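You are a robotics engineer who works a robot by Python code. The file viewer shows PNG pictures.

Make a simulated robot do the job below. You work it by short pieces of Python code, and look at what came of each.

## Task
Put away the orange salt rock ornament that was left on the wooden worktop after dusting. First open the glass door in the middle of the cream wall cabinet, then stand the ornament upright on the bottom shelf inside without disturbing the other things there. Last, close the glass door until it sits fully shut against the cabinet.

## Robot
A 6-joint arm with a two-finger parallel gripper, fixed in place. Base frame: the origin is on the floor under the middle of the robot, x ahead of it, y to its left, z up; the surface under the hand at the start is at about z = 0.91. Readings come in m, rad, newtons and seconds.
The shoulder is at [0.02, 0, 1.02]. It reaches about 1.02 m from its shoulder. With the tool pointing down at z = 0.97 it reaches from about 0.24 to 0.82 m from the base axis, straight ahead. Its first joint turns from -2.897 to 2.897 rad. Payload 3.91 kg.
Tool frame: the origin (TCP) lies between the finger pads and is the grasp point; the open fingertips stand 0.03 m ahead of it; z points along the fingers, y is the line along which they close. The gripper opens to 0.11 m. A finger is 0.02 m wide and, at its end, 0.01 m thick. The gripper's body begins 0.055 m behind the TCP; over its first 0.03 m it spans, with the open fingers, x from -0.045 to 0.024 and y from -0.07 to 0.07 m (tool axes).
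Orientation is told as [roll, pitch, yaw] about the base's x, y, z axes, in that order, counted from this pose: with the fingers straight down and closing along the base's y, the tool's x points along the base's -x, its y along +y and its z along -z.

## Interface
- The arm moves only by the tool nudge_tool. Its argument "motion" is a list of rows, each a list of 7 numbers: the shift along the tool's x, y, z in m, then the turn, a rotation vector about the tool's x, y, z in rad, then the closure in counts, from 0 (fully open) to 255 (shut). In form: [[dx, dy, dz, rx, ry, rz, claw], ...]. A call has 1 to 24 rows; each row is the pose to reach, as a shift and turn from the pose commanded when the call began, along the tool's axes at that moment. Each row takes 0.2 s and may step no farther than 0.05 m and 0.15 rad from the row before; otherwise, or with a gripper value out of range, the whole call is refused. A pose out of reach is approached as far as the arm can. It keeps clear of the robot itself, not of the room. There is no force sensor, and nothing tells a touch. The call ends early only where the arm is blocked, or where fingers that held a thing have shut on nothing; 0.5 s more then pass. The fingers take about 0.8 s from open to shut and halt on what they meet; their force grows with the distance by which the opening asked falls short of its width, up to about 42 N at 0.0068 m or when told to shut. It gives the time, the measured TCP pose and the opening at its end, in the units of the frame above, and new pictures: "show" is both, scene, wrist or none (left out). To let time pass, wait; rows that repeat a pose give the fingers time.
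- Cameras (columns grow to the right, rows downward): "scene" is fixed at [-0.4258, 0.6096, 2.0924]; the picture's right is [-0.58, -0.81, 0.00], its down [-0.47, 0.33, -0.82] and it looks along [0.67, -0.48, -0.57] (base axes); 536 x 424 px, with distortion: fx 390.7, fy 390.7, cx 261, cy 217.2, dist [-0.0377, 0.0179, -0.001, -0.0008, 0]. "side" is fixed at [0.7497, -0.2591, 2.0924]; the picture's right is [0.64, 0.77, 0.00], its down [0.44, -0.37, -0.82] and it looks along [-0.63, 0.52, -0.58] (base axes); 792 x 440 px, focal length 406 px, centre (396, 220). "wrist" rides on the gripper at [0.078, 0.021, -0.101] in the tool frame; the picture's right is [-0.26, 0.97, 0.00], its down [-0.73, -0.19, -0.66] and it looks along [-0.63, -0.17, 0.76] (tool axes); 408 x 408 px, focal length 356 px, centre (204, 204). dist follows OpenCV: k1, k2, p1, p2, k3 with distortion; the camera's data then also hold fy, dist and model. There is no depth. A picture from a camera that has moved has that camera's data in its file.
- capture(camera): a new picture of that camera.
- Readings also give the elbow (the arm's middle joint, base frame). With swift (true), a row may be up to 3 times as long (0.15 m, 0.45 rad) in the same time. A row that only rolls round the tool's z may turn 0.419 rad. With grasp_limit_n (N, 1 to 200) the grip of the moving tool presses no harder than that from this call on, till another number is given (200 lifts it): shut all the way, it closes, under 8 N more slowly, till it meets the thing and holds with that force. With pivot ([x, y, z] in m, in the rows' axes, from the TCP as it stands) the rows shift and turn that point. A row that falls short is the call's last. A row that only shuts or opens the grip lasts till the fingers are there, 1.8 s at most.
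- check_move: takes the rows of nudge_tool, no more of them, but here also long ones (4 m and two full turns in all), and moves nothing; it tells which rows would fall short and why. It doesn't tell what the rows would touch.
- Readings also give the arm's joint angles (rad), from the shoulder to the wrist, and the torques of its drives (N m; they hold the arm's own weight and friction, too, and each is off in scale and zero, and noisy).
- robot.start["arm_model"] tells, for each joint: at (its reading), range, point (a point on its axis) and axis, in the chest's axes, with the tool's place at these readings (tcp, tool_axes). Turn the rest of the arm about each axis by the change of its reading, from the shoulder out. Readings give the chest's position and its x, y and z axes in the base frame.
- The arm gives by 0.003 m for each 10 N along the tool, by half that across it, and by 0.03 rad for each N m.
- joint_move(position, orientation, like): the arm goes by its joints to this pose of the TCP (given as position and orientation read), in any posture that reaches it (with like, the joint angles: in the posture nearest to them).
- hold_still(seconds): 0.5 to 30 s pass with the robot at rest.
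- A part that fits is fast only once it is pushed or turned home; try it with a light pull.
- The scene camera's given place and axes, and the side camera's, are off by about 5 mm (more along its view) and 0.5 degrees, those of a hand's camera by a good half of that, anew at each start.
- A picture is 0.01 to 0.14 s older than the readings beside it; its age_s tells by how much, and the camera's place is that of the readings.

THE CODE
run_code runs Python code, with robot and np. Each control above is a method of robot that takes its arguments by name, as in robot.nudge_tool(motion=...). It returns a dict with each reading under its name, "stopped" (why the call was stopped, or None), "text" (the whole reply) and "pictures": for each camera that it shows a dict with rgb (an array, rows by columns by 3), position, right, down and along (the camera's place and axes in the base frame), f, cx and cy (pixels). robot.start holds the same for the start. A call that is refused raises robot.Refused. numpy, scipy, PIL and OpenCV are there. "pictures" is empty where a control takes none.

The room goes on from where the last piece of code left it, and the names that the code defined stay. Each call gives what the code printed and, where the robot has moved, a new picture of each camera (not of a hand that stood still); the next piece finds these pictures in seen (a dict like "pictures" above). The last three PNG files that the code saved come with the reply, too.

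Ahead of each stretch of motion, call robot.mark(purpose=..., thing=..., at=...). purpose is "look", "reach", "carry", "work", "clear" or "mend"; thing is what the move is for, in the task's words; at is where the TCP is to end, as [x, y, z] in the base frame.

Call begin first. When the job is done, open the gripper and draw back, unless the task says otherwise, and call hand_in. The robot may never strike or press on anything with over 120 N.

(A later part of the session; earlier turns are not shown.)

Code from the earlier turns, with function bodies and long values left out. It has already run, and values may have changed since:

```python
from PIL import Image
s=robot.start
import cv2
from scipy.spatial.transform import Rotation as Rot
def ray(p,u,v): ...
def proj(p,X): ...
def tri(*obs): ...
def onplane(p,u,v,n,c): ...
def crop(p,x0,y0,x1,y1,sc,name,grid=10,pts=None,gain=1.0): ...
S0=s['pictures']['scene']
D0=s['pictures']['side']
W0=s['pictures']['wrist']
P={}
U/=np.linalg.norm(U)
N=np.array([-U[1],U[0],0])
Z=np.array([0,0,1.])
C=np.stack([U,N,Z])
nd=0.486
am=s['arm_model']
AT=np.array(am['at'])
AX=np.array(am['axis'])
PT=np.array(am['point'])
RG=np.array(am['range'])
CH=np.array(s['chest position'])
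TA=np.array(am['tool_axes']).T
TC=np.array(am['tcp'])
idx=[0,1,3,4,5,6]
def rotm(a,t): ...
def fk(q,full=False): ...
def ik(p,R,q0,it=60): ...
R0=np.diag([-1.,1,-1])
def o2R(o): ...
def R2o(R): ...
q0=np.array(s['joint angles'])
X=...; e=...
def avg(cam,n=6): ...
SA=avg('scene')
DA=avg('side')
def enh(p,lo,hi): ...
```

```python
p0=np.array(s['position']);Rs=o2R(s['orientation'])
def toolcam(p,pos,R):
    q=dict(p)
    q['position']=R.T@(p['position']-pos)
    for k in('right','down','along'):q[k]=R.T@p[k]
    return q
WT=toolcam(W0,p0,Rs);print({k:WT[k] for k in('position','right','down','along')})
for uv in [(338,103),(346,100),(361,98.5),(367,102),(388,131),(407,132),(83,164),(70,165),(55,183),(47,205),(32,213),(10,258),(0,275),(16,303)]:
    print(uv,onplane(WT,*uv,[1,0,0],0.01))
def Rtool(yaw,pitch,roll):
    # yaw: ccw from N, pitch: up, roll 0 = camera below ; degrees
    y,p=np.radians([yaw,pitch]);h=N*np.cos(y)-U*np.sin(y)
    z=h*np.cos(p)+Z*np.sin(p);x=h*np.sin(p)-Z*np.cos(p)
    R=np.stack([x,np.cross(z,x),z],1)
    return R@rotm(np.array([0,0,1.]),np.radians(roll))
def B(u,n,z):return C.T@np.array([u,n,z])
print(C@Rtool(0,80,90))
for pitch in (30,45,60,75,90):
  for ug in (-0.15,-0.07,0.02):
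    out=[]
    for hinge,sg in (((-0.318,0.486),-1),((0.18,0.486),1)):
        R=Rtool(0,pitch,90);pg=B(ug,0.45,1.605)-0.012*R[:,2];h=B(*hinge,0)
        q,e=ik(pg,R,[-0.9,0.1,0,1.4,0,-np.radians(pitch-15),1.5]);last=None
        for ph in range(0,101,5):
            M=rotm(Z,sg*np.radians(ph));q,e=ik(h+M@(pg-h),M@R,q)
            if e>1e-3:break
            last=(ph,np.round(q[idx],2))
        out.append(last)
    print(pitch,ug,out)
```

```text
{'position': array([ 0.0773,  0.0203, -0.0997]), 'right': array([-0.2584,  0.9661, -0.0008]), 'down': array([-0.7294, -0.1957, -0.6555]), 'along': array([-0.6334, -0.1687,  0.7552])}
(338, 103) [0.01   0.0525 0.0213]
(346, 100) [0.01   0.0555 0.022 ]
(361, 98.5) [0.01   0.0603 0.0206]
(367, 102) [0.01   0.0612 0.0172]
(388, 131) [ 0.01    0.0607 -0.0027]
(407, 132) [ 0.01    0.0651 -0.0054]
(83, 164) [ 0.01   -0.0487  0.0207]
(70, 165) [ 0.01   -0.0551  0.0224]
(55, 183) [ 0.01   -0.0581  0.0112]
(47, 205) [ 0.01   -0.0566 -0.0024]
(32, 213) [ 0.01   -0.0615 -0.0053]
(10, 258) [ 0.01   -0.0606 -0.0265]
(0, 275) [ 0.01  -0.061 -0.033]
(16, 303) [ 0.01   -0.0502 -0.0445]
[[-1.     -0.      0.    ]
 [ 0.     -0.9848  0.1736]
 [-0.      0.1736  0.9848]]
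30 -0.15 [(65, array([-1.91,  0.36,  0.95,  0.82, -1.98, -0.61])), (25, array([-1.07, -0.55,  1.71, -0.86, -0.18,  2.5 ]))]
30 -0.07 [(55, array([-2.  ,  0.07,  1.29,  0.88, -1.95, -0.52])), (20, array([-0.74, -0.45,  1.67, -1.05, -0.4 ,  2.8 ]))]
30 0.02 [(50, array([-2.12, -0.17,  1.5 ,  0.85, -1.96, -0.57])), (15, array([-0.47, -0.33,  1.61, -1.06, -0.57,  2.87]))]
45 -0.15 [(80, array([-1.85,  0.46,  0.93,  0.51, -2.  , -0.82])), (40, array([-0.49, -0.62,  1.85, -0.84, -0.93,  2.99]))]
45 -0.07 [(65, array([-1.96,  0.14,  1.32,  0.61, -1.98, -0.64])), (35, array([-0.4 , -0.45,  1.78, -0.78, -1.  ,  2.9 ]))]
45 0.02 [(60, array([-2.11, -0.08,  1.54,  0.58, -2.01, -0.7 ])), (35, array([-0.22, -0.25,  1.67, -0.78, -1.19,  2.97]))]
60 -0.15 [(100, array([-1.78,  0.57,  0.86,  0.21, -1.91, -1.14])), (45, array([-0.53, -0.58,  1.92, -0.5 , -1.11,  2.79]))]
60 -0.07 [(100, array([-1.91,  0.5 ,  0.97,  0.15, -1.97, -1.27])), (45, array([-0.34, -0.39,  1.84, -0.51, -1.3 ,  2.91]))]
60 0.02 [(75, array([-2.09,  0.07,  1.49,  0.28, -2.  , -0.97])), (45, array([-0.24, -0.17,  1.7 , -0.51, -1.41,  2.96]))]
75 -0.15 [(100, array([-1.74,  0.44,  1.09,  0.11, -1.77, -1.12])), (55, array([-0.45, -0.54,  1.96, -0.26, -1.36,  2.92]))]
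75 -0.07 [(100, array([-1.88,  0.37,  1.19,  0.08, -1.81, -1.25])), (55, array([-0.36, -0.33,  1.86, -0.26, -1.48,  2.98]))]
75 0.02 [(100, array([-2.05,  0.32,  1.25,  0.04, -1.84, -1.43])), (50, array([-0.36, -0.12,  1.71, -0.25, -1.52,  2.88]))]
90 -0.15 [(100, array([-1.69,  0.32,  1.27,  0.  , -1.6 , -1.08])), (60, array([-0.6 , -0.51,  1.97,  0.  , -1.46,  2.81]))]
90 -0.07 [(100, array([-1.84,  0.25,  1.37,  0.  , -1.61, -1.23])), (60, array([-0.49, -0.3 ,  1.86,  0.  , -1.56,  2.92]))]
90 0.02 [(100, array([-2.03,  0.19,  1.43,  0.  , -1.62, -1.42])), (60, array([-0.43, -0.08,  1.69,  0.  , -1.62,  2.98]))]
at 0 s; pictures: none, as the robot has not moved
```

```python
CH=np.array([0,0,1.02])
cmd={'p':np.array([0.3278,0.0032,1.2765]),'R':TA.copy(),'q':AT.copy(),'g':0}
cmd['R']=Rot.from_matrix(cmd['R']).as_matrix()
def g2c(gap):return float(np.clip(255*(1-gap/0.11),0,255))
def rows_of(poses):
    out=[]
    for p,R,g in poses:
        out.append([float(v) for v in np.r_[cmd['R'].T@(p-cmd['p']),Rot.from_matrix(cmd['R'].T@R).as_rotvec(),g]])
    return out
def steps(poses):
    pp,RR=cmd['p'],cmd['R'];d=[];a=[]
    for p,R,g in poses:
        d.append(np.linalg.norm(p-pp));a.append(Rot.from_matrix(RR.T@R).magnitude());pp,RR=p,R
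    return np.round(max(d),4),np.round(max(a),4)
def track(poses,q=None):
    q=cmd['q'] if q is None else q;out=[]
    for p,R,g in poses:
        q,e=ik(p,R,q);out.append((q,e))
    return out
LOG=[]
def go(poses,show='none',**kw):
    rows=rows_of(poses)
    r=robot.nudge_tool(motion=rows,show=show,**kw)
    cmd.update(p=poses[-1][0].copy(),R=poses[-1][1].copy(),g=poses[-1][2],q=np.array(r['joint angles']))
    pm=np.array(r['position']);Rm=o2R(r['orientation'])
    print(r['text']);print('cab',C@pm,'err',C@(pm-cmd['p']),'rot err',C@Rot.from_matrix(Rm@cmd['R'].T).as_rotvec())
    LOG.append(r);return r
def boxpts(x,y,z,n=3):
    return np.array([[a,b,c] for a in np.linspace(*x,n) for b in np.linspace(*y,n) for c in np.linspace(*z,n)])
def handpts(gap):
    h=gap/2
    return np.vstack([boxpts((-.01,.01),(h,h+.01),(0.003,.03),2),boxpts((-.01,.01),(-h-.01,-h),(0.003,.03),2),boxpts((-.01,.01),(h,h+.015),(-.055,0.003)),boxpts((-.01,.01),(-h-.015,-h),(-.055,0.003)),
      boxpts((-.045,.024),(-.07,.07),(-.125,-.055),4),boxpts((.03,.105),(-.01,.05),(-.135,-.08))])
def boxd(X,lo,hi):
    return np.linalg.norm(np.maximum(np.maximum(np.array(lo)-X,X-np.array(hi)),0),axis=-1)
OBS={'cab':((-.7,.486,1.566),(.55,.85,2.4)),'bar':((-.245,.444,1.599),(.102,.456,1.612)),'vR':((.222,.444,1.6),(.242,.49,1.97)),'vL':((-.385,.444,1.6),(-.365,.49,1.97)),
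'top':((-1,.18,.5),(.75,.85,.91)),'head':((-.21,-.13,1.49),(-.0,.01,1.605)),'plant':((.25,.5,.9),(.8,.85,1.42)),'basket':((-.25,.585,.9),(.1,.78,1.13))}
def clear(q,gap,obs=OBS):
    p,R,pts,_=fk(q,True)
    H=(handpts(gap)@R.T+p)@C.T
    A=np.vstack([np.linspace(pts[2],pts[4],8),np.linspace(pts[4],p-0.13*R[:,2],3)])@C.T
    return {k:round(float(min(boxd(H,*b).min(),boxd(A,*b).min()-0.05)),3) for k,b in obs.items()}
def minclear(tr,poses,obs=OBS):
    cs=[clear(q,0.11*(1-g/255),obs) for (q,e),(_,_,g) in zip(tr,poses)]
    return {k:min(c[k] for c in cs) for k in obs}
def bez(ctrl,t):
    c=[np.array(x,float) for x in ctrl]
    while len(c)>1:c=[(1-t)*a+t*b for a,b in zip(c,c[1:])]
    return c[0]
def prof(n,ra=3,rb=3):
    v=np.ones(n)
    for i in range(ra):v[i]=min(v[i],(i+1)/(ra+1))
    for i in range(rb):v[-1-i]=min(v[-1-i],(i+1)/(rb+1))
    return np.cumsum(v)/v.sum()
def resample(f,n,t0=0,t1=1,ra=2,rb=2,w=0.33):
    ts=np.linspace(t0,t1,201);ps=[f(t) for t in ts]
    L=np.r_[0,np.cumsum([max(np.linalg.norm(a[0]-b[0]),w*Rot.from_matrix(a[1].T@b[1]).magnitude(),1e-9) for a,b in zip(ps,ps[1:])])]
    return [f(np.interp(x*L[-1],L,ts)) for x in prof(n,ra,rb)]
Rg=Rtool(0,75,90);bar=B(-0.07,0.4503,1.606)
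ppre=bar-0.075*Rg[:,2]
qpre,e=ik(ppre,Rg,[-0.9,0.1,0,1.4,0,-1.1,1.5]);print(qpre,e)
qa=AT+(qpre-AT)*np.array([.5,.5,0,.55,.33,.33,0.0]);qa[1]=-0.26
qb=AT+(qpre-AT)*np.array([.95,.7,0,1.25,.67,.8,0.25]);qb[1]=-0.28
def f1(t):
    p,R=fk(bez([AT,qa,qb,qpre],t));return p,Rot.from_matrix(R).as_matrix(),g2c(0.11+(0.03-0.11)*np.clip((t-.62)/.3,0,1))
for t in np.linspace(0,1,11):
    q=bez([AT,qa,qb,qpre],t);p,R=fk(q);print(round(t,1),q[idx],C@p,C@R[:,2],clear(q,.11*(1-f1(t)[2]/255)))
for tm in (.5,.55,.6):
    ps=resample(f1,18,0,tm);print(steps(ps))
    p,R,_=ps[-1];cam=dict(W0);cam['position']=p+R@WT['position']
    for k in('right','down','along'):cam[k]=R@WT[k]
    print(tm,proj(cam,np.array([B(-.318,.486,1.568),B(.18,.486,1.568),B(-.318,.486,2.29),B(.18,.486,2.29)])).round())
```

```text
[-1.0174  0.0387  0.      1.7229  0.0585 -1.5065  1.3472] 1.7378547629247433e-06
0.0 [-0.0112 -0.1466  1.5174 -0.0002  1.7696  0.0117] [0.23   0.2327 1.2762] [ 0.0009  0.0006 -1.    ] {'cab': 0.217, 'bar': 0.224, 'vR': 0.193, 'vL': 0.542, 'top': 0.336, 'head': 0.002, 'plant': 0.19, 'basket': 0.334}
0.1 [-0.1602 -0.1776  1.552   0.0057  1.4328  0.022 ] [0.2263 0.3071 1.2831] [ 0.1887  0.2684 -0.9447] {'cab': 0.2, 'bar': 0.193, 'vR': 0.181, 'vL': 0.528, 'top': 0.341, 'head': 0.003, 'plant': 0.146, 'basket': 0.272}
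0.2 [-0.3042 -0.2015  1.5871  0.0115  1.0766  0.0544] [0.2057 0.3812 1.3102] [ 0.2844  0.5602 -0.778 ] {'cab': 0.168, 'bar': 0.174, 'vR': 0.183, 'vL': 0.504, 'top': 0.368, 'head': 0.004, 'plant': 0.104, 'basket': 0.229}
0.3 [-0.4409 -0.2168  1.6213  0.0174  0.709   0.1109] [0.1678 0.4428 1.3545] [ 0.2823  0.8084 -0.5165] {'cab': 0.137, 'bar': 0.145, 'vR': 0.177, 'vL': 0.47, 'top': 0.396, 'head': 0.007, 'plant': 0.054, 'basket': 0.23}
0.4 [-0.5682 -0.2221  1.6533  0.0233  0.3381  0.1933] [0.1181 0.4822 1.4086] [ 0.2081  0.958  -0.1972] {'cab': 0.095, 'bar': 0.118, 'vR': 0.159, 'vL': 0.421, 'top': 0.412, 'head': 0.011, 'plant': 0.062, 'basket': 0.274}
0.5 [-0.6841 -0.216   1.6818  0.0292 -0.0281  0.3038] [0.0656 0.4962 1.4631] [0.1056 0.9855 0.1326] {'cab': 0.065, 'bar': 0.079, 'vR': 0.15, 'vL': 0.378, 'top': 0.434, 'head': 0.014, 'plant': 0.119, 'basket': 0.268}
0.6 [-0.7864 -0.1969  1.7053  0.0351 -0.3816  0.4444] [0.0186 0.4888 1.509 ] [0.0163 0.9031 0.4292] {'cab': 0.009, 'bar': 0.055, 'vR': 0.163, 'vL': 0.324, 'top': 0.453, 'head': 0.015, 'plant': 0.176, 'basket': 0.286}
0.7 [-0.8729 -0.1633  1.7225  0.041  -0.7142  0.617 ] [-0.0181  0.4688  1.5401] [-0.0353  0.7477  0.6631] {'cab': 0.01, 'bar': 0.01, 'vR': 0.187, 'vL': 0.287, 'top': 0.444, 'head': 0.014, 'plant': 0.209, 'basket': 0.301}
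0.8 [-0.9417 -0.1138  1.7321  0.0468 -1.0179  0.8237] [-0.0437  0.4468  1.5539] [-0.046   0.5645  0.8242] {'cab': 0.002, 'bar': 0.007, 'vR': 0.215, 'vL': 0.247, 'top': 0.425, 'head': 0.012, 'plant': 0.23, 'basket': 0.31}
0.9 [-0.9906 -0.047   1.7326  0.0527 -1.2847  1.0664] [-0.0602  0.4319  1.5509] [-0.0283  0.3925  0.9193] {'cab': 0.015, 'bar': 0.02, 'vR': 0.247, 'vL': 0.234, 'top': 0.402, 'head': 0.007, 'plant': 0.251, 'basket': 0.28}
1.0 [-1.0174  0.0387  1.7229  0.0585 -1.5065  1.3472] [-0.07    0.4309  1.5336] [0.     0.2588 0.9659] {'cab': 0.025, 'bar': 0.038, 'vR': 0.276, 'vL': 0.241, 'top': 0.376, 'head': 0.002, 'plant': 0.276, 'basket': 0.242}
(np.float64(0.0267), np.float64(0.1138))
0.5 [[ 6680. -1043.]
 [  149.   351.]
 [  779.   434.]
 [  389.   450.]]
(np.float64(0.0293), np.float64(0.1253))
0.55 [[ 5388. -1610.]
 [  113.   338.]
 [  709.   309.]
 [  376.   376.]]
(np.float64(0.032), np.float64(0.1368))
0.6 [[ 5568. -2734.]
 [   84.   336.]
 [  660.   205.]
 [  365.   316.]]
at 0 s; pictures: none, as the robot has not moved
```

```python
ppre=bar-0.085*Rg[:,2]
qpre,e=ik(ppre,Rg,qpre)
qa=np.array([-0.62,-0.30,0,1.80,0.02,0.75,0.15])
qb=np.array([-1.0,-0.30,0,2.22,0.05,-1.15,0.9])
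for t in np.linspace(0,1,11):
    q=bez([AT,qa,qb,qpre],t);p,R=fk(q);print(round(t,1),q[idx],C@p,C@R[:,2],clear(q,.11*(1-f1(t)[2]/255)))
def wcam(p,R):
    cam=dict(W0);cam['position']=p+R@WT['position']
    for k in('right','down','along'):cam[k]=R@WT[k]
    return cam
for tm in (.35,.4,.45,.5,.55,.6):
    ps=resample(f1,18,0,tm);print(steps(ps))
    print(tm,proj(wcam(*ps[-1][:2]),np.array([B(-.07,.486,1.568),B(.18,.486,1.568),B(-.07,.486,2.29),B(.18,.486,2.29)])).round().tolist())
ps=resample(f1,24,0,1)
print(robot.check_move(motion=rows_of(ps))['text'])
```

```text
0.0 [-0.0112 -0.1466  1.5174 -0.0002  1.7696  0.0117] [0.23   0.2327 1.2762] [ 0.0009  0.0006 -1.    ] {'cab': 0.217, 'bar': 0.224, 'vR': 0.193, 'vL': 0.542, 'top': 0.336, 'head': 0.002, 'plant': 0.19, 'basket': 0.334}
0.1 [-0.1868 -0.1878  1.6053  0.0061  1.4397  0.0706] [0.2114 0.3027 1.2617] [ 0.1542  0.2345 -0.9598] {'cab': 0.205, 'bar': 0.198, 'vR': 0.19, 'vL': 0.527, 'top': 0.318, 'head': 0.008, 'plant': 0.153, 'basket': 0.261}
0.2 [-0.348  -0.2187  1.6952  0.0129  1.0714  0.1608] [0.1812 0.3724 1.2614] [ 0.2291  0.5104 -0.8288] {'cab': 0.201, 'bar': 0.195, 'vR': 0.209, 'vL': 0.503, 'top': 0.314, 'head': 0.015, 'plant': 0.128, 'basket': 0.199}
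0.3 [-0.4938 -0.2382  1.781   0.0198  0.679   0.2766] [0.1389 0.4314 1.278 ] [ 0.2203  0.7644 -0.606 ] {'cab': 0.189, 'bar': 0.202, 'vR': 0.238, 'vL': 0.477, 'top': 0.327, 'head': 0.019, 'plant': 0.082, 'basket': 0.174}
0.4 [-0.6235 -0.2452  1.8565  0.0268  0.277   0.4127] [0.0893 0.4702 1.3099] [ 0.1503  0.938  -0.3123] {'cab': 0.175, 'bar': 0.193, 'vR': 0.258, 'vL': 0.441, 'top': 0.331, 'head': 0.02, 'plant': 0.096, 'basket': 0.178}
0.5 [-0.7363 -0.2384  1.9156  0.0336 -0.1202  0.5636] [0.0403 0.4846 1.3515] [0.0577 0.9982 0.0137] {'cab': 0.149, 'bar': 0.172, 'vR': 0.266, 'vL': 0.403, 'top': 0.347, 'head': 0.019, 'plant': 0.147, 'basket': 0.191}
0.6 [-0.8314 -0.2169  1.952   0.0401 -0.4984  0.7237] [-0.0011  0.4776  1.3958] [-0.0199  0.9447  0.3274] {'cab': 0.111, 'bar': 0.148, 'vR': 0.271, 'vL': 0.348, 'top': 0.364, 'head': 0.019, 'plant': 0.181, 'basket': 0.225}
0.7 [-0.908  -0.1795  1.9595  0.046  -0.843   0.8876] [-0.0313  0.4576  1.4367] [-0.0608  0.8042  0.5913] {'cab': 0.08, 'bar': 0.104, 'vR': 0.277, 'vL': 0.315, 'top': 0.355, 'head': 0.018, 'plant': 0.212, 'basket': 0.251}
0.8 [-0.9653 -0.1251  1.9321  0.0512 -1.1396  1.0498] [-0.0509  0.4358  1.471 ] [-0.0621  0.6174  0.7842] {'cab': 0.077, 'bar': 0.082, 'vR': 0.281, 'vL': 0.288, 'top': 0.35, 'head': 0.014, 'plant': 0.238, 'basket': 0.259}
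0.9 [-1.0026 -0.0525  1.8634  0.0556 -1.3739  1.2048] [-0.0627  0.4232  1.499 ] [-0.036   0.4249  0.9045] {'cab': 0.057, 'bar': 0.069, 'vR': 0.283, 'vL': 0.267, 'top': 0.354, 'head': 0.008, 'plant': 0.259, 'basket': 0.259}
1.0 [-1.019   0.0393  1.7473  0.0588 -1.5316  1.3472] [-0.07    0.4283  1.5239] [0.     0.2588 0.9659] {'cab': 0.032, 'bar': 0.048, 'vR': 0.281, 'vL': 0.247, 'top': 0.366, 'head': 0.002, 'plant': 0.276, 'basket': 0.237}
(np.float64(0.0174), np.float64(0.0717))
0.35 [[1504.0, 856.0], [380.0, 586.0], [1651.0, 1839.0], [767.0, 1185.0]]
(np.float64(0.0201), np.float64(0.0831))
0.4 [[1077.0, 565.0], [342.0, 512.0], [1100.0, 1021.0], [657.0, 840.0]]
(np.float64(0.0229), np.float64(0.0947))
0.45 [[857.0, 401.0], [314.0, 455.0], [893.0, 687.0], [599.0, 642.0]]
(np.float64(0.0258), np.float64(0.1065))
0.5 [[715.0, 291.0], [291.0, 410.0], [782.0, 492.0], [562.0, 506.0]]
(np.float64(0.0286), np.float64(0.1183))
0.55 [[610.0, 210.0], [270.0, 376.0], [708.0, 356.0], [533.0, 404.0]]
(np.float64(0.0314), np.float64(0.13))
0.6 [[522.0, 148.0], [252.0, 350.0], [650.0, 252.0], [506.0, 323.0]]
would fall short: row 3, 4, 5, 6, 7, 8, 9, 10, 11, 12, 13, 14, 15, 16, 17, 18, 19, 20, 21, 22, 23, 24 (row 3: the arm would meet the robot's body; short by 0.038 m and 0.157 rad; another posture of the arm reaches the last pose)
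at 0 s; pictures: scene, wrist, side
```

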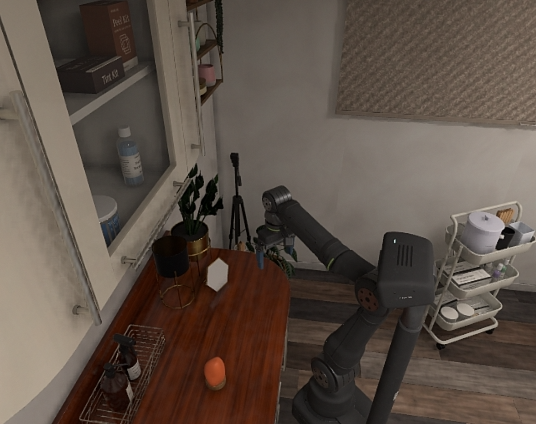

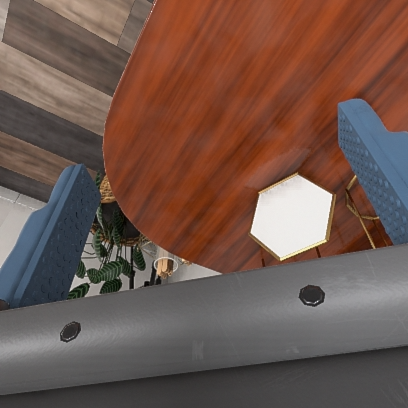

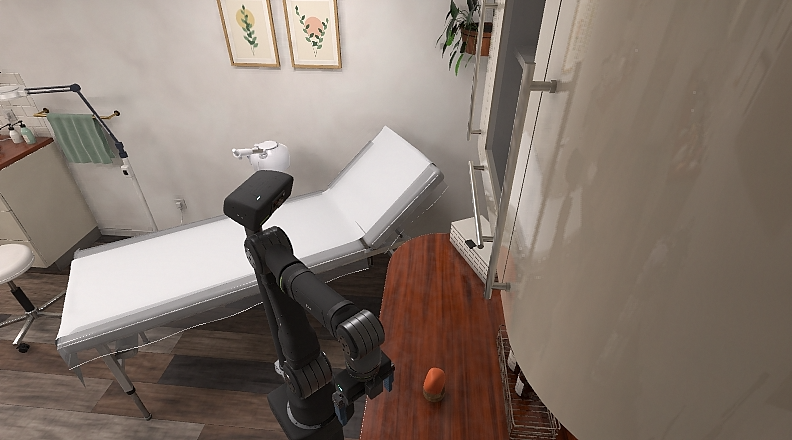

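```python
import re,time
def qpose(q,g=0):
    p,R=fk(q);return p,Rot.from_matrix(R).as_matrix(),g
def chk(poses):
    return robot.check_move(motion=rows_of(poses))['text']
for q1 in (-0.0,-0.2,-0.4,-0.6,-0.8,-1.0,-1.3,-1.8):
    qs=[np.array([q1*t,-0.147+0.147*min(1,2*t),0,1.517,0,1.6,0]) for t in np.linspace(0,1,9)[1:]]
    q2s=np.linspace(-0.04,-0.64,16)
    qs+=[np.array([q1,a,0,1.517-a,0,1.6,0]) for a in q2s]
    t=chk([qpose(q) for q in qs]);m=re.search(r'\(row (\d+)',t)
    print(q1, (qs[int(m.group(1))-1][:2], t[t.index('('):][:110]) if m else t)
```

```text
-0.0 (array([-0. , -0.2]), "(row 13: the arm would meet the robot's body; short by 0.014 m and 0.0 rad; no clear posture reaches the last ")
-0.2 (array([-0.2, -0.2]), "(row 13: the arm would meet the robot's body; short by 0.017 m and 0.0 rad; no clear posture reaches the last ")
-0.4 (array([-0.4, -0.2]), "(row 13: the arm would meet the robot's body; short by 0.017 m and 0.0 rad; no clear posture reaches the last ")
-0.6 every row is in reach
-0.8 every row is in reach
-1.0 every row is in reach
-1.3 every row is in reach
-1.8 every row is in reach
at 0 s; pictures: scene, wrist, side
```

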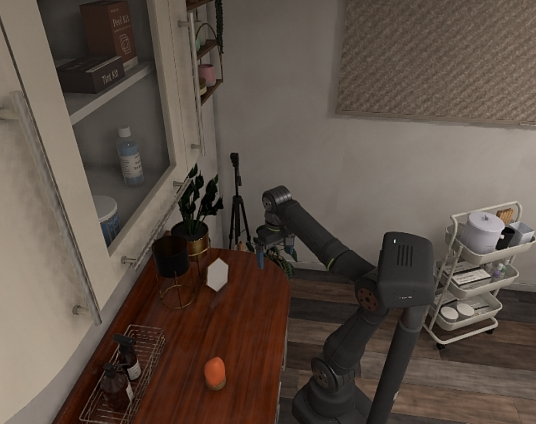

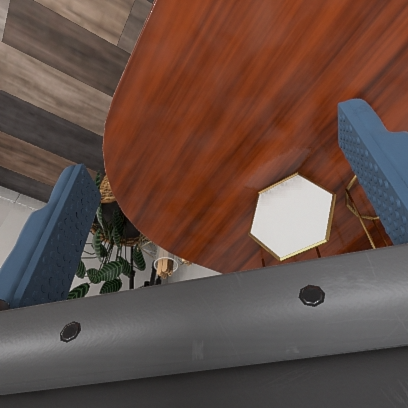

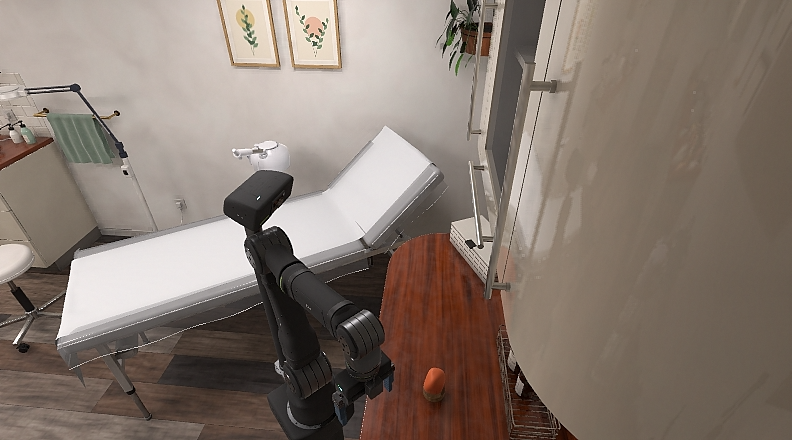

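```python
qa=np.array([-0.55,-0.12,0,1.72,0.02,0.70,0.40])
qb=np.array([-1.0,-0.12,0,2.0,0.05,-1.0,1.1])
ps=resample(f1,24,0,1,ra=1,rb=2);print(steps(ps))
ps0=resample(f1,24,0,1,ra=0,rb=0);print(steps(ps0))
tr=track(ps);print(minclear(tr,ps))
for (q,e),(p,R,g) in zip(tr,ps):print(q[idx],C@p,round(g),clear(q,.11*(1-g/255))['cab'])
print(chk(ps))
```

```text
(np.float64(0.0437), np.float64(0.1421))
(np.float64(0.0416), np.float64(0.1332))
{'cab': 0.032, 'bar': 0.048, 'vR': 0.18, 'vL': 0.247, 'top': 0.303, 'head': 0.002, 'plant': 0.047, 'basket': 0.146}
[-0.0551 -0.1445  1.5341  0.0015  1.6807  0.0441] [0.2308 0.2541 1.2694] 0 0.21
[-0.1378 -0.1407  1.5669  0.0048  1.5035  0.1098] [0.2287 0.2966 1.2592] 0 0.198
[-0.2144 -0.1372  1.5983  0.0081  1.3284  0.1758] [0.2221 0.3374 1.2535] 0 0.191
[-0.2855 -0.134   1.6282  0.0112  1.1561  0.2415] [0.2115 0.3758 1.2522] 0 0.187
[-0.3518 -0.1309  1.6565  0.0143  0.9872  0.3067] [0.1974 0.4108 1.2548] 0 0.186
[-0.4137 -0.1276  1.6831  0.0173  0.822   0.371 ] [0.1805 0.442  1.2609] 0 0.179
[-0.4717 -0.1243  1.7079  0.0203  0.6604  0.4345] [0.1614 0.4689 1.2701] 0 0.171
[-0.5261 -0.1207  1.7309  0.0231  0.5025  0.497 ] [0.1408 0.4914 1.2819] 0 0.165
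[-0.5772 -0.1169  1.7521  0.0259  0.3481  0.5585] [0.1193 0.5094 1.2957] 0 0.159
[-0.6254 -0.1127  1.7715  0.0286  0.197   0.6191] [0.0975 0.5229 1.3113] 0 0.155
[-0.6709 -0.108   1.7889  0.0317  0.049   0.6784] [0.0758 0.5321 1.328 ] 0 0.148
[-0.7139 -0.1029  1.8044  0.0342 -0.0961  0.7374] [0.0547 0.5371 1.3457] 0 0.137
[-0.7545 -0.0972  1.8179  0.0363 -0.2385  0.796 ] [0.0346 0.5384 1.3638] 0 0.126
[-0.7928 -0.0908  1.8291  0.0388 -0.3784  0.8534] [0.0157 0.536  1.3821] 0 0.116
[-0.8288 -0.0836  1.838   0.0413 -0.5159  0.9103] [-0.0017  0.5305  1.4003] 0 0.1
[-0.8627 -0.0755  1.8442  0.0436 -0.6513  0.9666] [-0.0174  0.5222  1.4181] 24 0.084
[-0.8944 -0.0662  1.8474  0.046  -0.7845  1.0224] [-0.0312  0.5114  1.4354] 49 0.07
[-0.9237 -0.0556  1.8471  0.0483 -0.9157  1.0777] [-0.0431  0.4987  1.4519] 75 0.058
[-0.9504 -0.0432  1.8425  0.0505 -1.0448  1.1327] [-0.0529  0.4845  1.4676] 102 0.048
[-0.9743 -0.0286  1.8327  0.0527 -1.1716  1.1872] [-0.0606  0.4695  1.4824] 131 0.047
[-0.9946 -0.011   1.8158  0.0548 -1.2958  1.2413] [-0.0661  0.4543  1.4964] 162 0.048
[-1.0102  0.0108  1.7893  0.0569 -1.4165  1.2947] [-0.0694  0.4401  1.51  ] 185 0.039
[-1.017   0.0288  1.7636  0.0582 -1.494   1.3299] [-0.0701  0.4318  1.5191] 185 0.033
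[-1.019   0.0393  1.7473  0.0588 -1.5316  1.3472] [-0.07    0.4283  1.5239] 185 0.032
every row is in reach
at 0 s; pictures: scene, wrist, side
```

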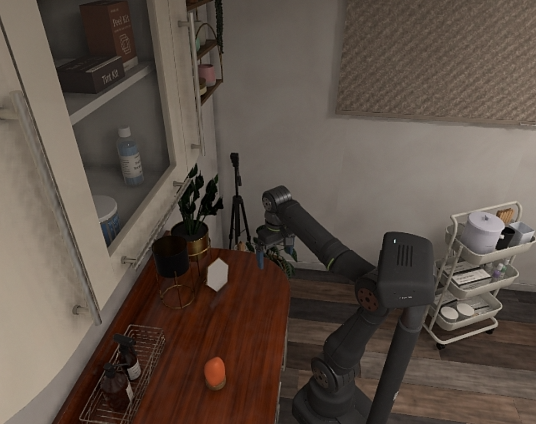

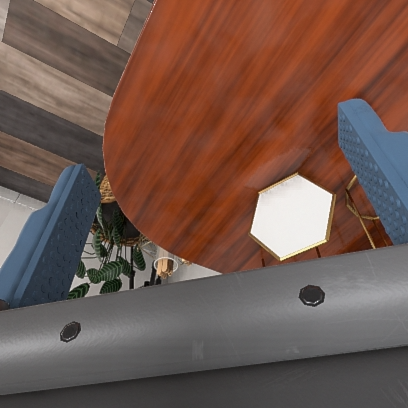

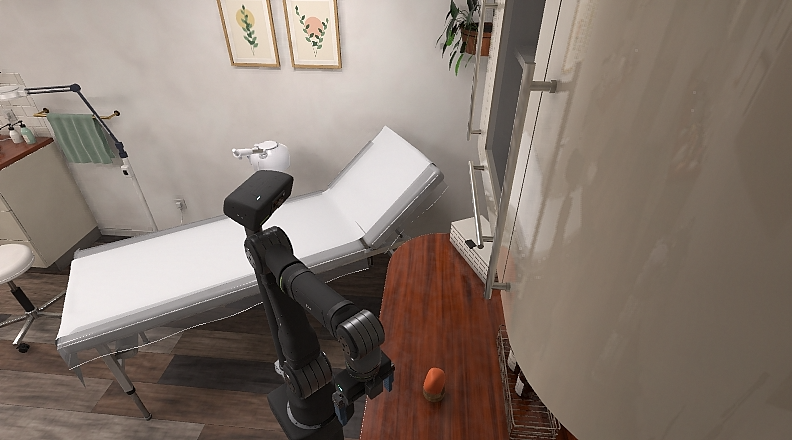

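```python
robot.mark(purpose='reach',thing='handle of the glass door',at=(bar-0.01*Rg[:,2]).tolist())
r=go(ps)
```

```text
t: 5.3
position: [0.2508, 0.3544, 1.5234]
orientation: [2.881, -0.001, -0.777]
finger_gap: 0.0301
joint angles: [-1.019, 0.04, 0.0, 1.749, 0.058, -1.536, 1.351]
joint torques: [-0.37, -8.34, -0.3, -10.07, -0.17, -0.21, 0.01]
elbow: [0.0142, -0.0117, 1.442]
joints allow a turn about the tool's z of: [1.571, -4.363]
chest position: [-0.0006, 0.001, 1.0205]
chest axes: [[1.0, 0.0, 0.0], [0.0, 1.0, 0.0], [0.0, 0.0, 1.0]]
cab [-0.0713  0.4283  1.5234] err [-0.0013 -0.     -0.0005] rot err [ 0.0012 -0.001   0.0038]
at 5 s; pictures: scene, wrist, side
```

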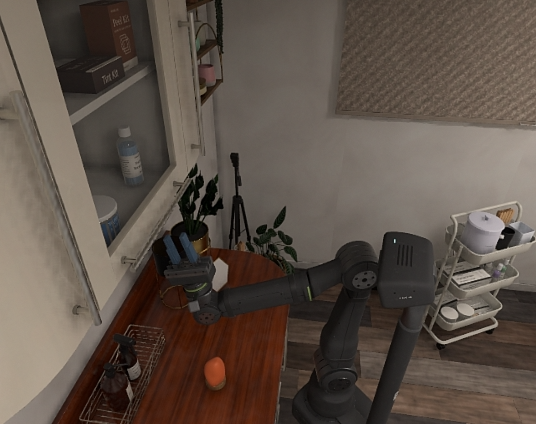

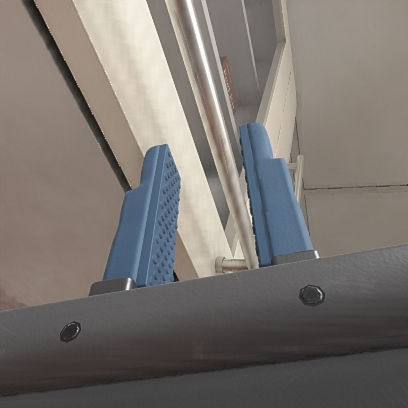

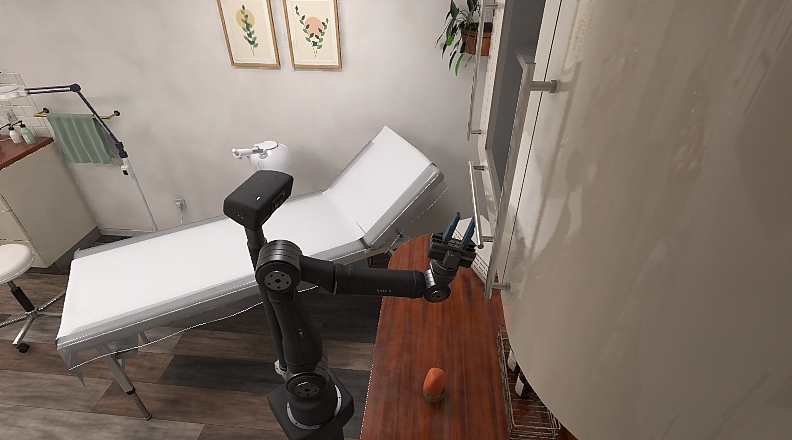

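```python
W1=seen['wrist'];S1=seen['scene'];D1=seen['side']
L=lambda a,b,n=25:np.linspace(B(*a),B(*b),n)
pts=np.vstack([L((-.1,.4503,1.606),(.1,.4503,1.604)),L((-.1,.486,1.568),(.18,.486,1.568)),L((-.1,.506,1.568),(.18,.506,1.568)),L((.108,.486,1.636),(.108,.486,2.3),15)])
crop(W1,0,0,408,320,3,'a.png',grid=20,pts=proj(W1,pts))
tips=np.array([cmd['p']+cmd['R']@np.array([0,y,.03]) for y in(-.02,.02)])
crop(S1,150,215,225,290,12,'b.png',pts=proj(S1,tips),gain=2)
crop(D1,420,195,495,270,12,'c.png',pts=proj(D1,tips),gain=1.5)
for uv in [(178,0),(205,95),(232,188)]: print(C@onplane(W1,*uv,Z,1.606))
```

```text
[-0.1158  0.4485  1.606 ]
[-0.0683  0.4484  1.606 ]
[-0.0014  0.4479  1.606 ]
at 5 s; pictures: a.png, b.png, c.png
```

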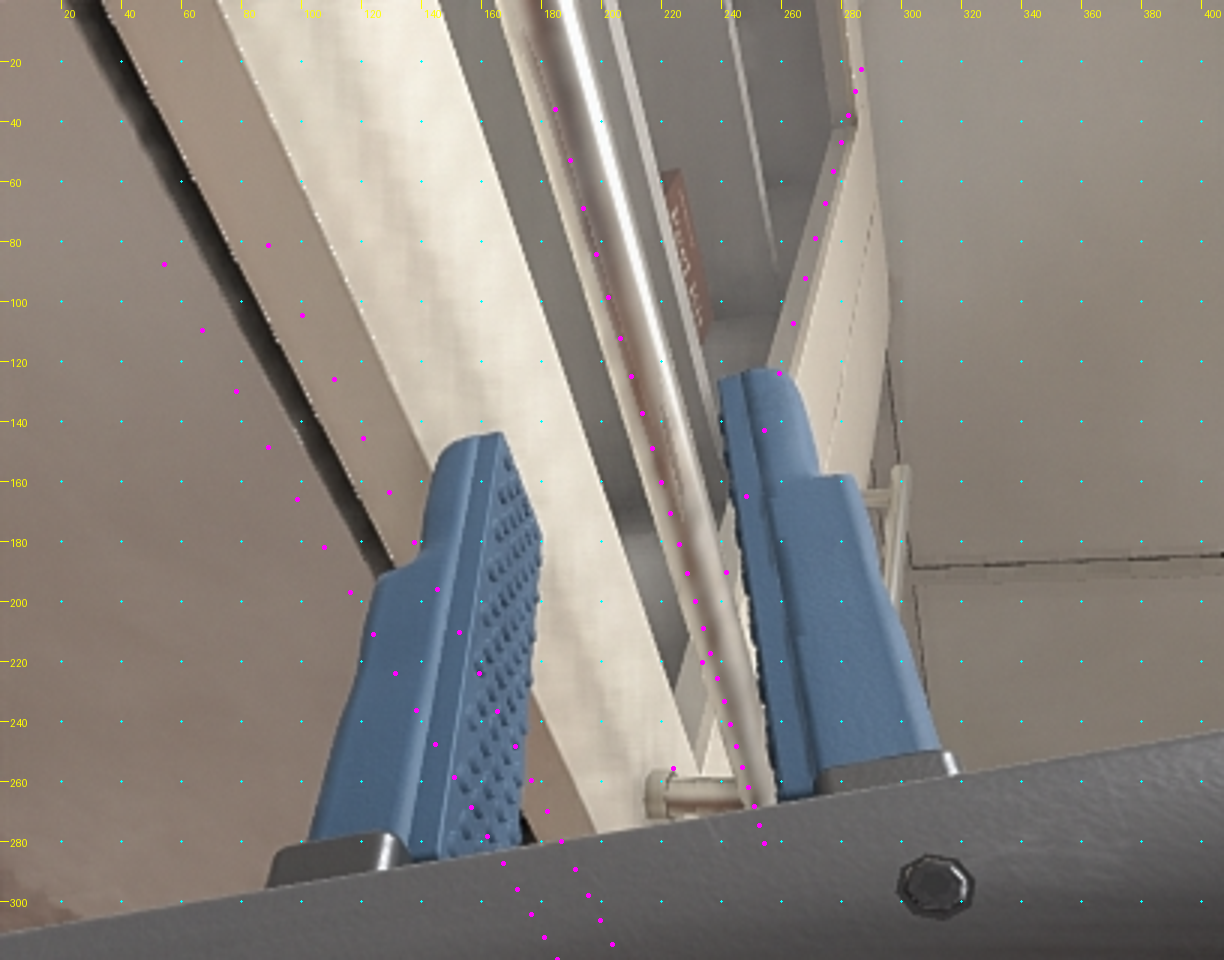

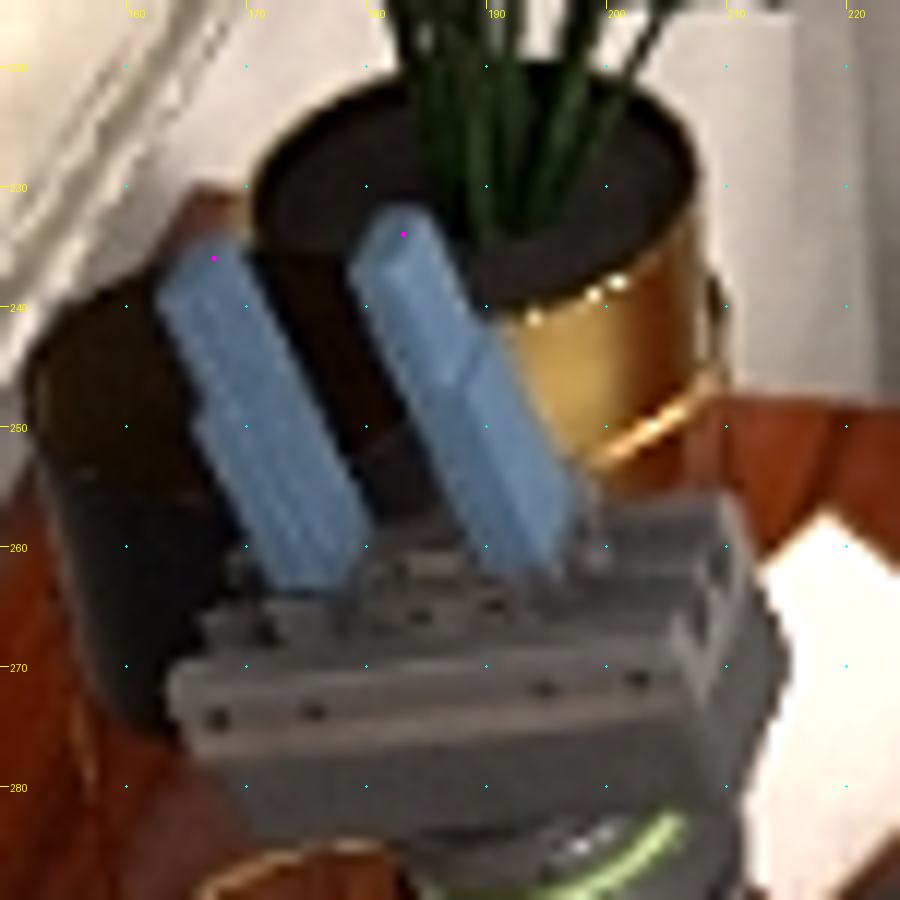

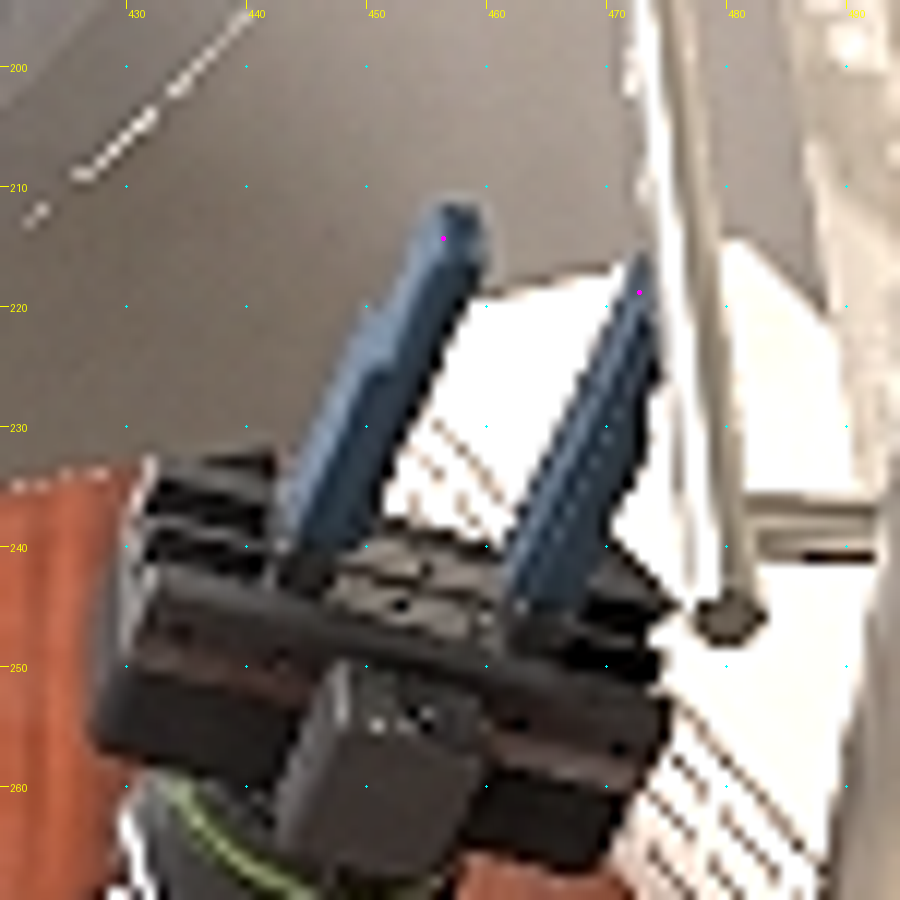

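```python
for uv in [(72,0),(143,150),(198,276)]: print('door edge',C@onplane(W1,*uv,Z,1.568))
for uv in [(36,0),(130,185)]: print('door back',C@onplane(W1,*uv,Z,1.568))
for uv in [(24,0),(124,188)]: print('carcass',C@onplane(W1,*uv,Z,1.568))
for uv in [(169,0),(195,0),(245,262),(258,262)]: print('bar',C@onplane(W1,*uv,Z,1.605))
X,e=tri((W1,216,264),(S0,173,183));print('post',C@X,e)
X,e=tri((W1,299.5,155),(S0,191,13),(D0,529,63));print('RvT',C@X,e)
print('win top',C@onplane(W1,285,42,U,0.108))
print('door top?',C@onplane(W1,291,66,U,0.18))
```

```text
door edge [-0.1317  0.4759  1.568 ]
door edge [-0.0612  0.4743  1.568 ]
door edge [0.0461 0.4755 1.568 ]
door back [-0.135   0.4917  1.568 ]
door back [-0.0387  0.4924  1.568 ]
carcass [-0.1361  0.4972  1.568 ]
carcass [-0.0367  0.4973  1.568 ]
bar [-0.1169  0.4524  1.605 ]
bar [-0.1143  0.4402  1.605 ]
bar [0.0762 0.4539 1.605 ]
bar [0.0756 0.4432 1.605 ]
post [0.0751 0.4818 1.6022] [0.004054735635288665, 0.004054735635288672]
RvT [0.2328 0.4501 1.9693] [0.0023422295987122134, 0.0031657423457198647, 0.003936004646983525]
win top [0.108  0.4784 2.1795]
door top? [0.18   0.4785 2.2327]
at 5 s; pictures: none, as the robot has not moved
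```

```python
bar=B(-0.07,0.448,1.605);pg=bar-0.010*Rg[:,2]
def line(p1,R1,n,g,ra=1,rb=2):
    p0,Ra=cmd['p'],cmd['R'];rv=Rot.from_matrix(Ra.T@R1).as_rotvec()
    return [(p0+(p1-p0)*t,Ra@Rot.from_rotvec(rv*t).as_matrix(),g) for t in prof(n,ra,rb)]
ps=line(pg,Rg,6,g2c(0.025),1,3)+[(pg,Rg,255)]
print(steps(ps))
robot.mark(purpose='reach',thing='handle of the glass door',at=pg.tolist())
r=go(ps,grasp_limit_n=20)
```

```text
(np.float64(0.0184), np.float64(0.0))
t: 8.3
position: [0.2627, 0.3662, 1.594]
orientation: [2.88, -0.003, -0.785]
finger_gap: 0.0122
joint angles: [-1.011, 0.045, 0.0, 1.562, 0.058, -1.353, 1.339]
joint torques: [-0.51, -11.51, -0.36, -11.5, -0.08, -0.8, 0.11]
elbow: [0.0137, -0.009, 1.4413]
joints allow a turn about the tool's z of: [1.571, -4.363]
chest position: [-0.0005, 0.0011, 1.0205]
chest axes: [[1.0, 0.0, -0.0001], [0.0, 1.0, -0.0001], [0.0001, 0.0001, 1.0]]
cab [-0.0712  0.445   1.594 ] err [-0.0012 -0.0004 -0.0013] rot err [ 0.0002 -0.003  -0.0042]
at 8 s; pictures: scene, wrist, side
```

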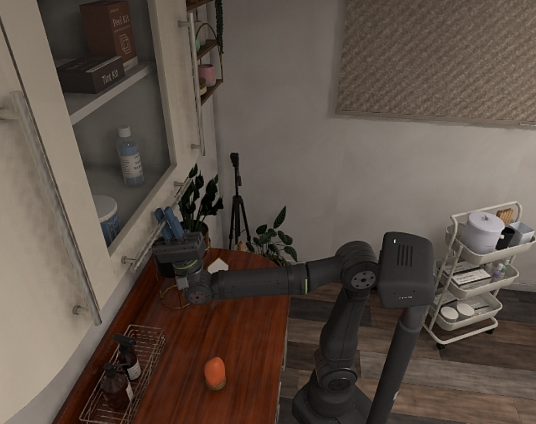

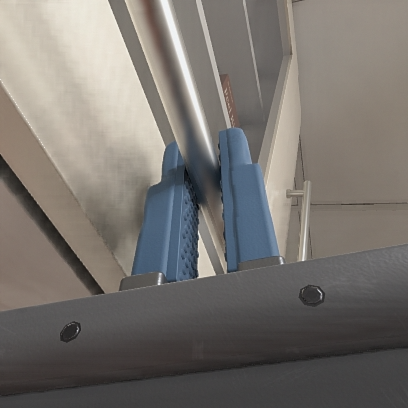

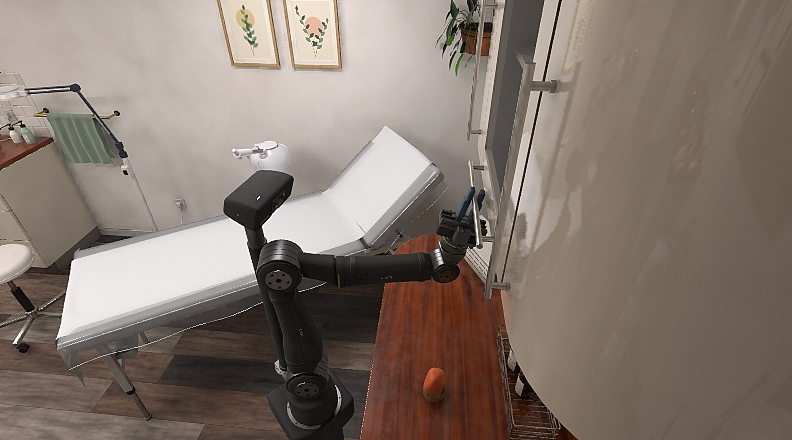

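```python
W2=seen['wrist'];S2=avg('scene',4);D2=avg('side',4)
def side_by(ps,box,sc,name,gain=1):
    ims=[Image.fromarray(np.clip(p['rgb']*float(gain),0,255).astype(np.uint8)).crop(box).resize(((box[2]-box[0])*sc,(box[3]-box[1])*sc),Image.BICUBIC) for p in ps]
    o=Image.new('RGB',(sum(i.width for i in ims),ims[0].height))
    for k,i in enumerate(ims):o.paste(i,(k*i.width,0))
    o.save(name)
side_by([DA,D2],(455,0,575,300),4,'a.png')
side_by([SA,S2],(0,0,210,330),3,'b.png',1.4)
def shift(a,b,box):
    x0,y0,x1,y1=box
    A=a['rgb'].astype(np.float32).mean(2);Bm=b['rgb'].astype(np.float32).mean(2);best=[]
    for d in np.arange(-6,6.01,.1):
        M=np.float32([[1,0,d],[0,1,0]]);As=cv2.warpAffine(A,M,A.shape[::-1],flags=cv2.INTER_CUBIC)
        best.append((np.corrcoef(As[y0:y1,x0:x1].ravel(),Bm[y0:y1,x0:x1].ravel())[0,1],round(d,2)))
    return np.round(max(best),3)
BOX={'side winL top':(498,5,512,30),'side winR top':(535,5,550,30),'side winL bot':(482,135,496,148)}
BOXS={'scene winL top':(34,5,52,30),'scene winR top':(143,5,160,30),'scene winR bot':(162,135,178,160),'scene winL bot':(82,170,95,192)}
for k,b in BOX.items():print(k,shift(DA,D2,b))
for k,b in BOXS.items():print(k,shift(SA,S2,b))
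```

```text
side winL top [ 0.991 -0.1  ]
side winR top [ 0.979 -1.3  ]
side winL bot [ 0.993 -0.1  ]
scene winL top [0.998 0.2  ]
scene winR top [0.996 0.8  ]
scene winR bot [0.995 0.7  ]
scene winL bot [0.997 0.1  ]
at 8 s; pictures: a.png, b.png
```

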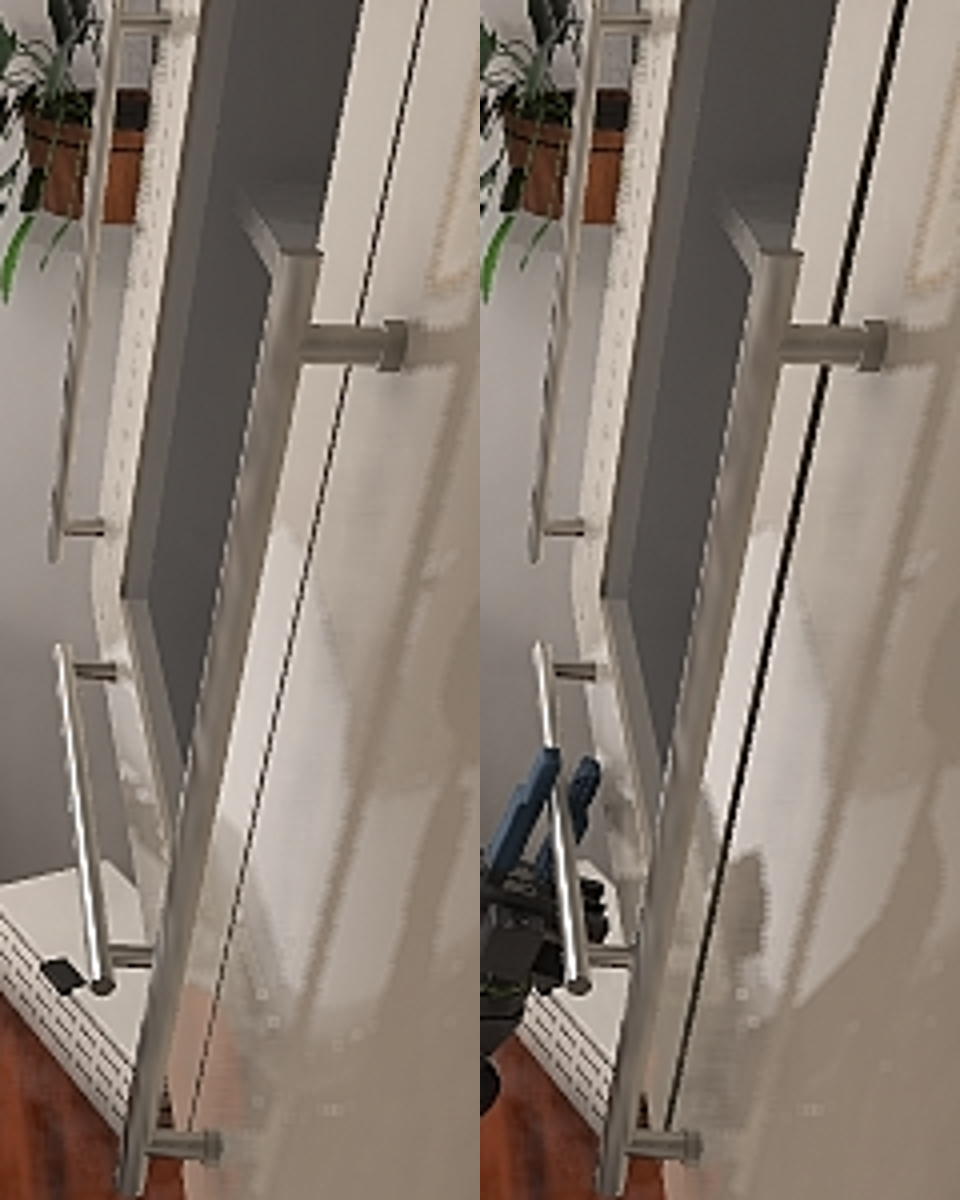

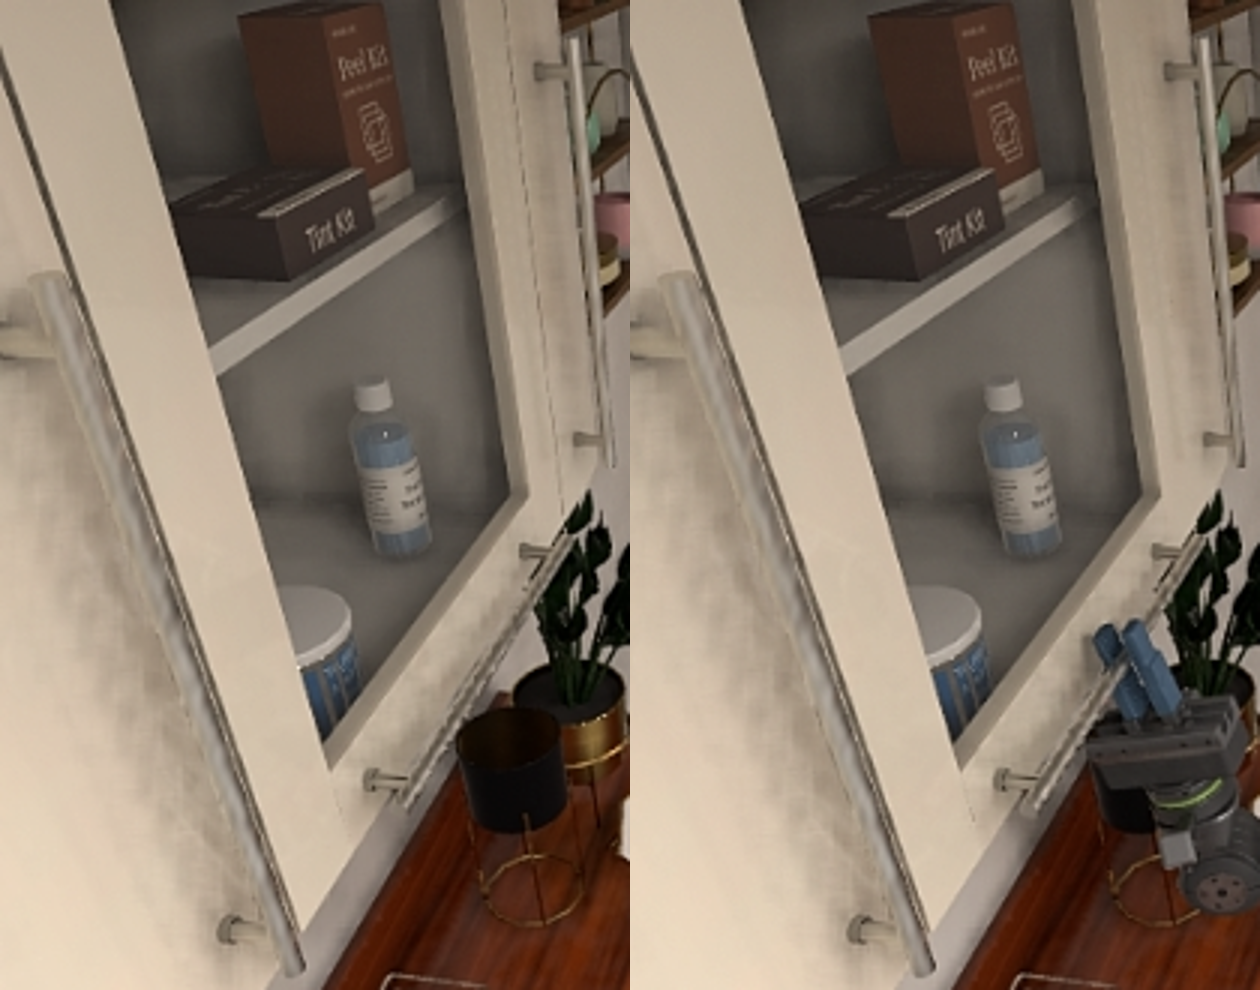

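```python
hinge=B(-0.316,0.489,0)
ph=np.radians(np.arange(55,96,5))
arc=np.array([B(-0.316+0.497*np.cos(a),0.489-0.497*np.sin(a),1.572) for a in ph])
crop(S2,340,215,450,345,8,'a.png',pts=proj(S2,arc),gain=2.5)
crop(D2,210,140,340,245,8,'b.png',pts=proj(D2,arc),gain=1.8)
def doorpose(phi,g=255,p=None,R=None):
    M=rotm(Z,-np.radians(phi));p=pg if p is None else p;R=Rg if R is None else R
    return hinge+M@(p-hinge),M@R,g
ps=[doorpose(85*t) for t in prof(20)]
print(chk(ps));print(track(ps)[-1])
```

```text
every row is in reach
(array([-1.8606,  0.2198,  0.    ,  1.3737,  0.1482, -1.8106, -0.9637]), np.float64(7.086067222578984e-09))
at 8 s; pictures: scene, wrist, side, a.png, b.png
```

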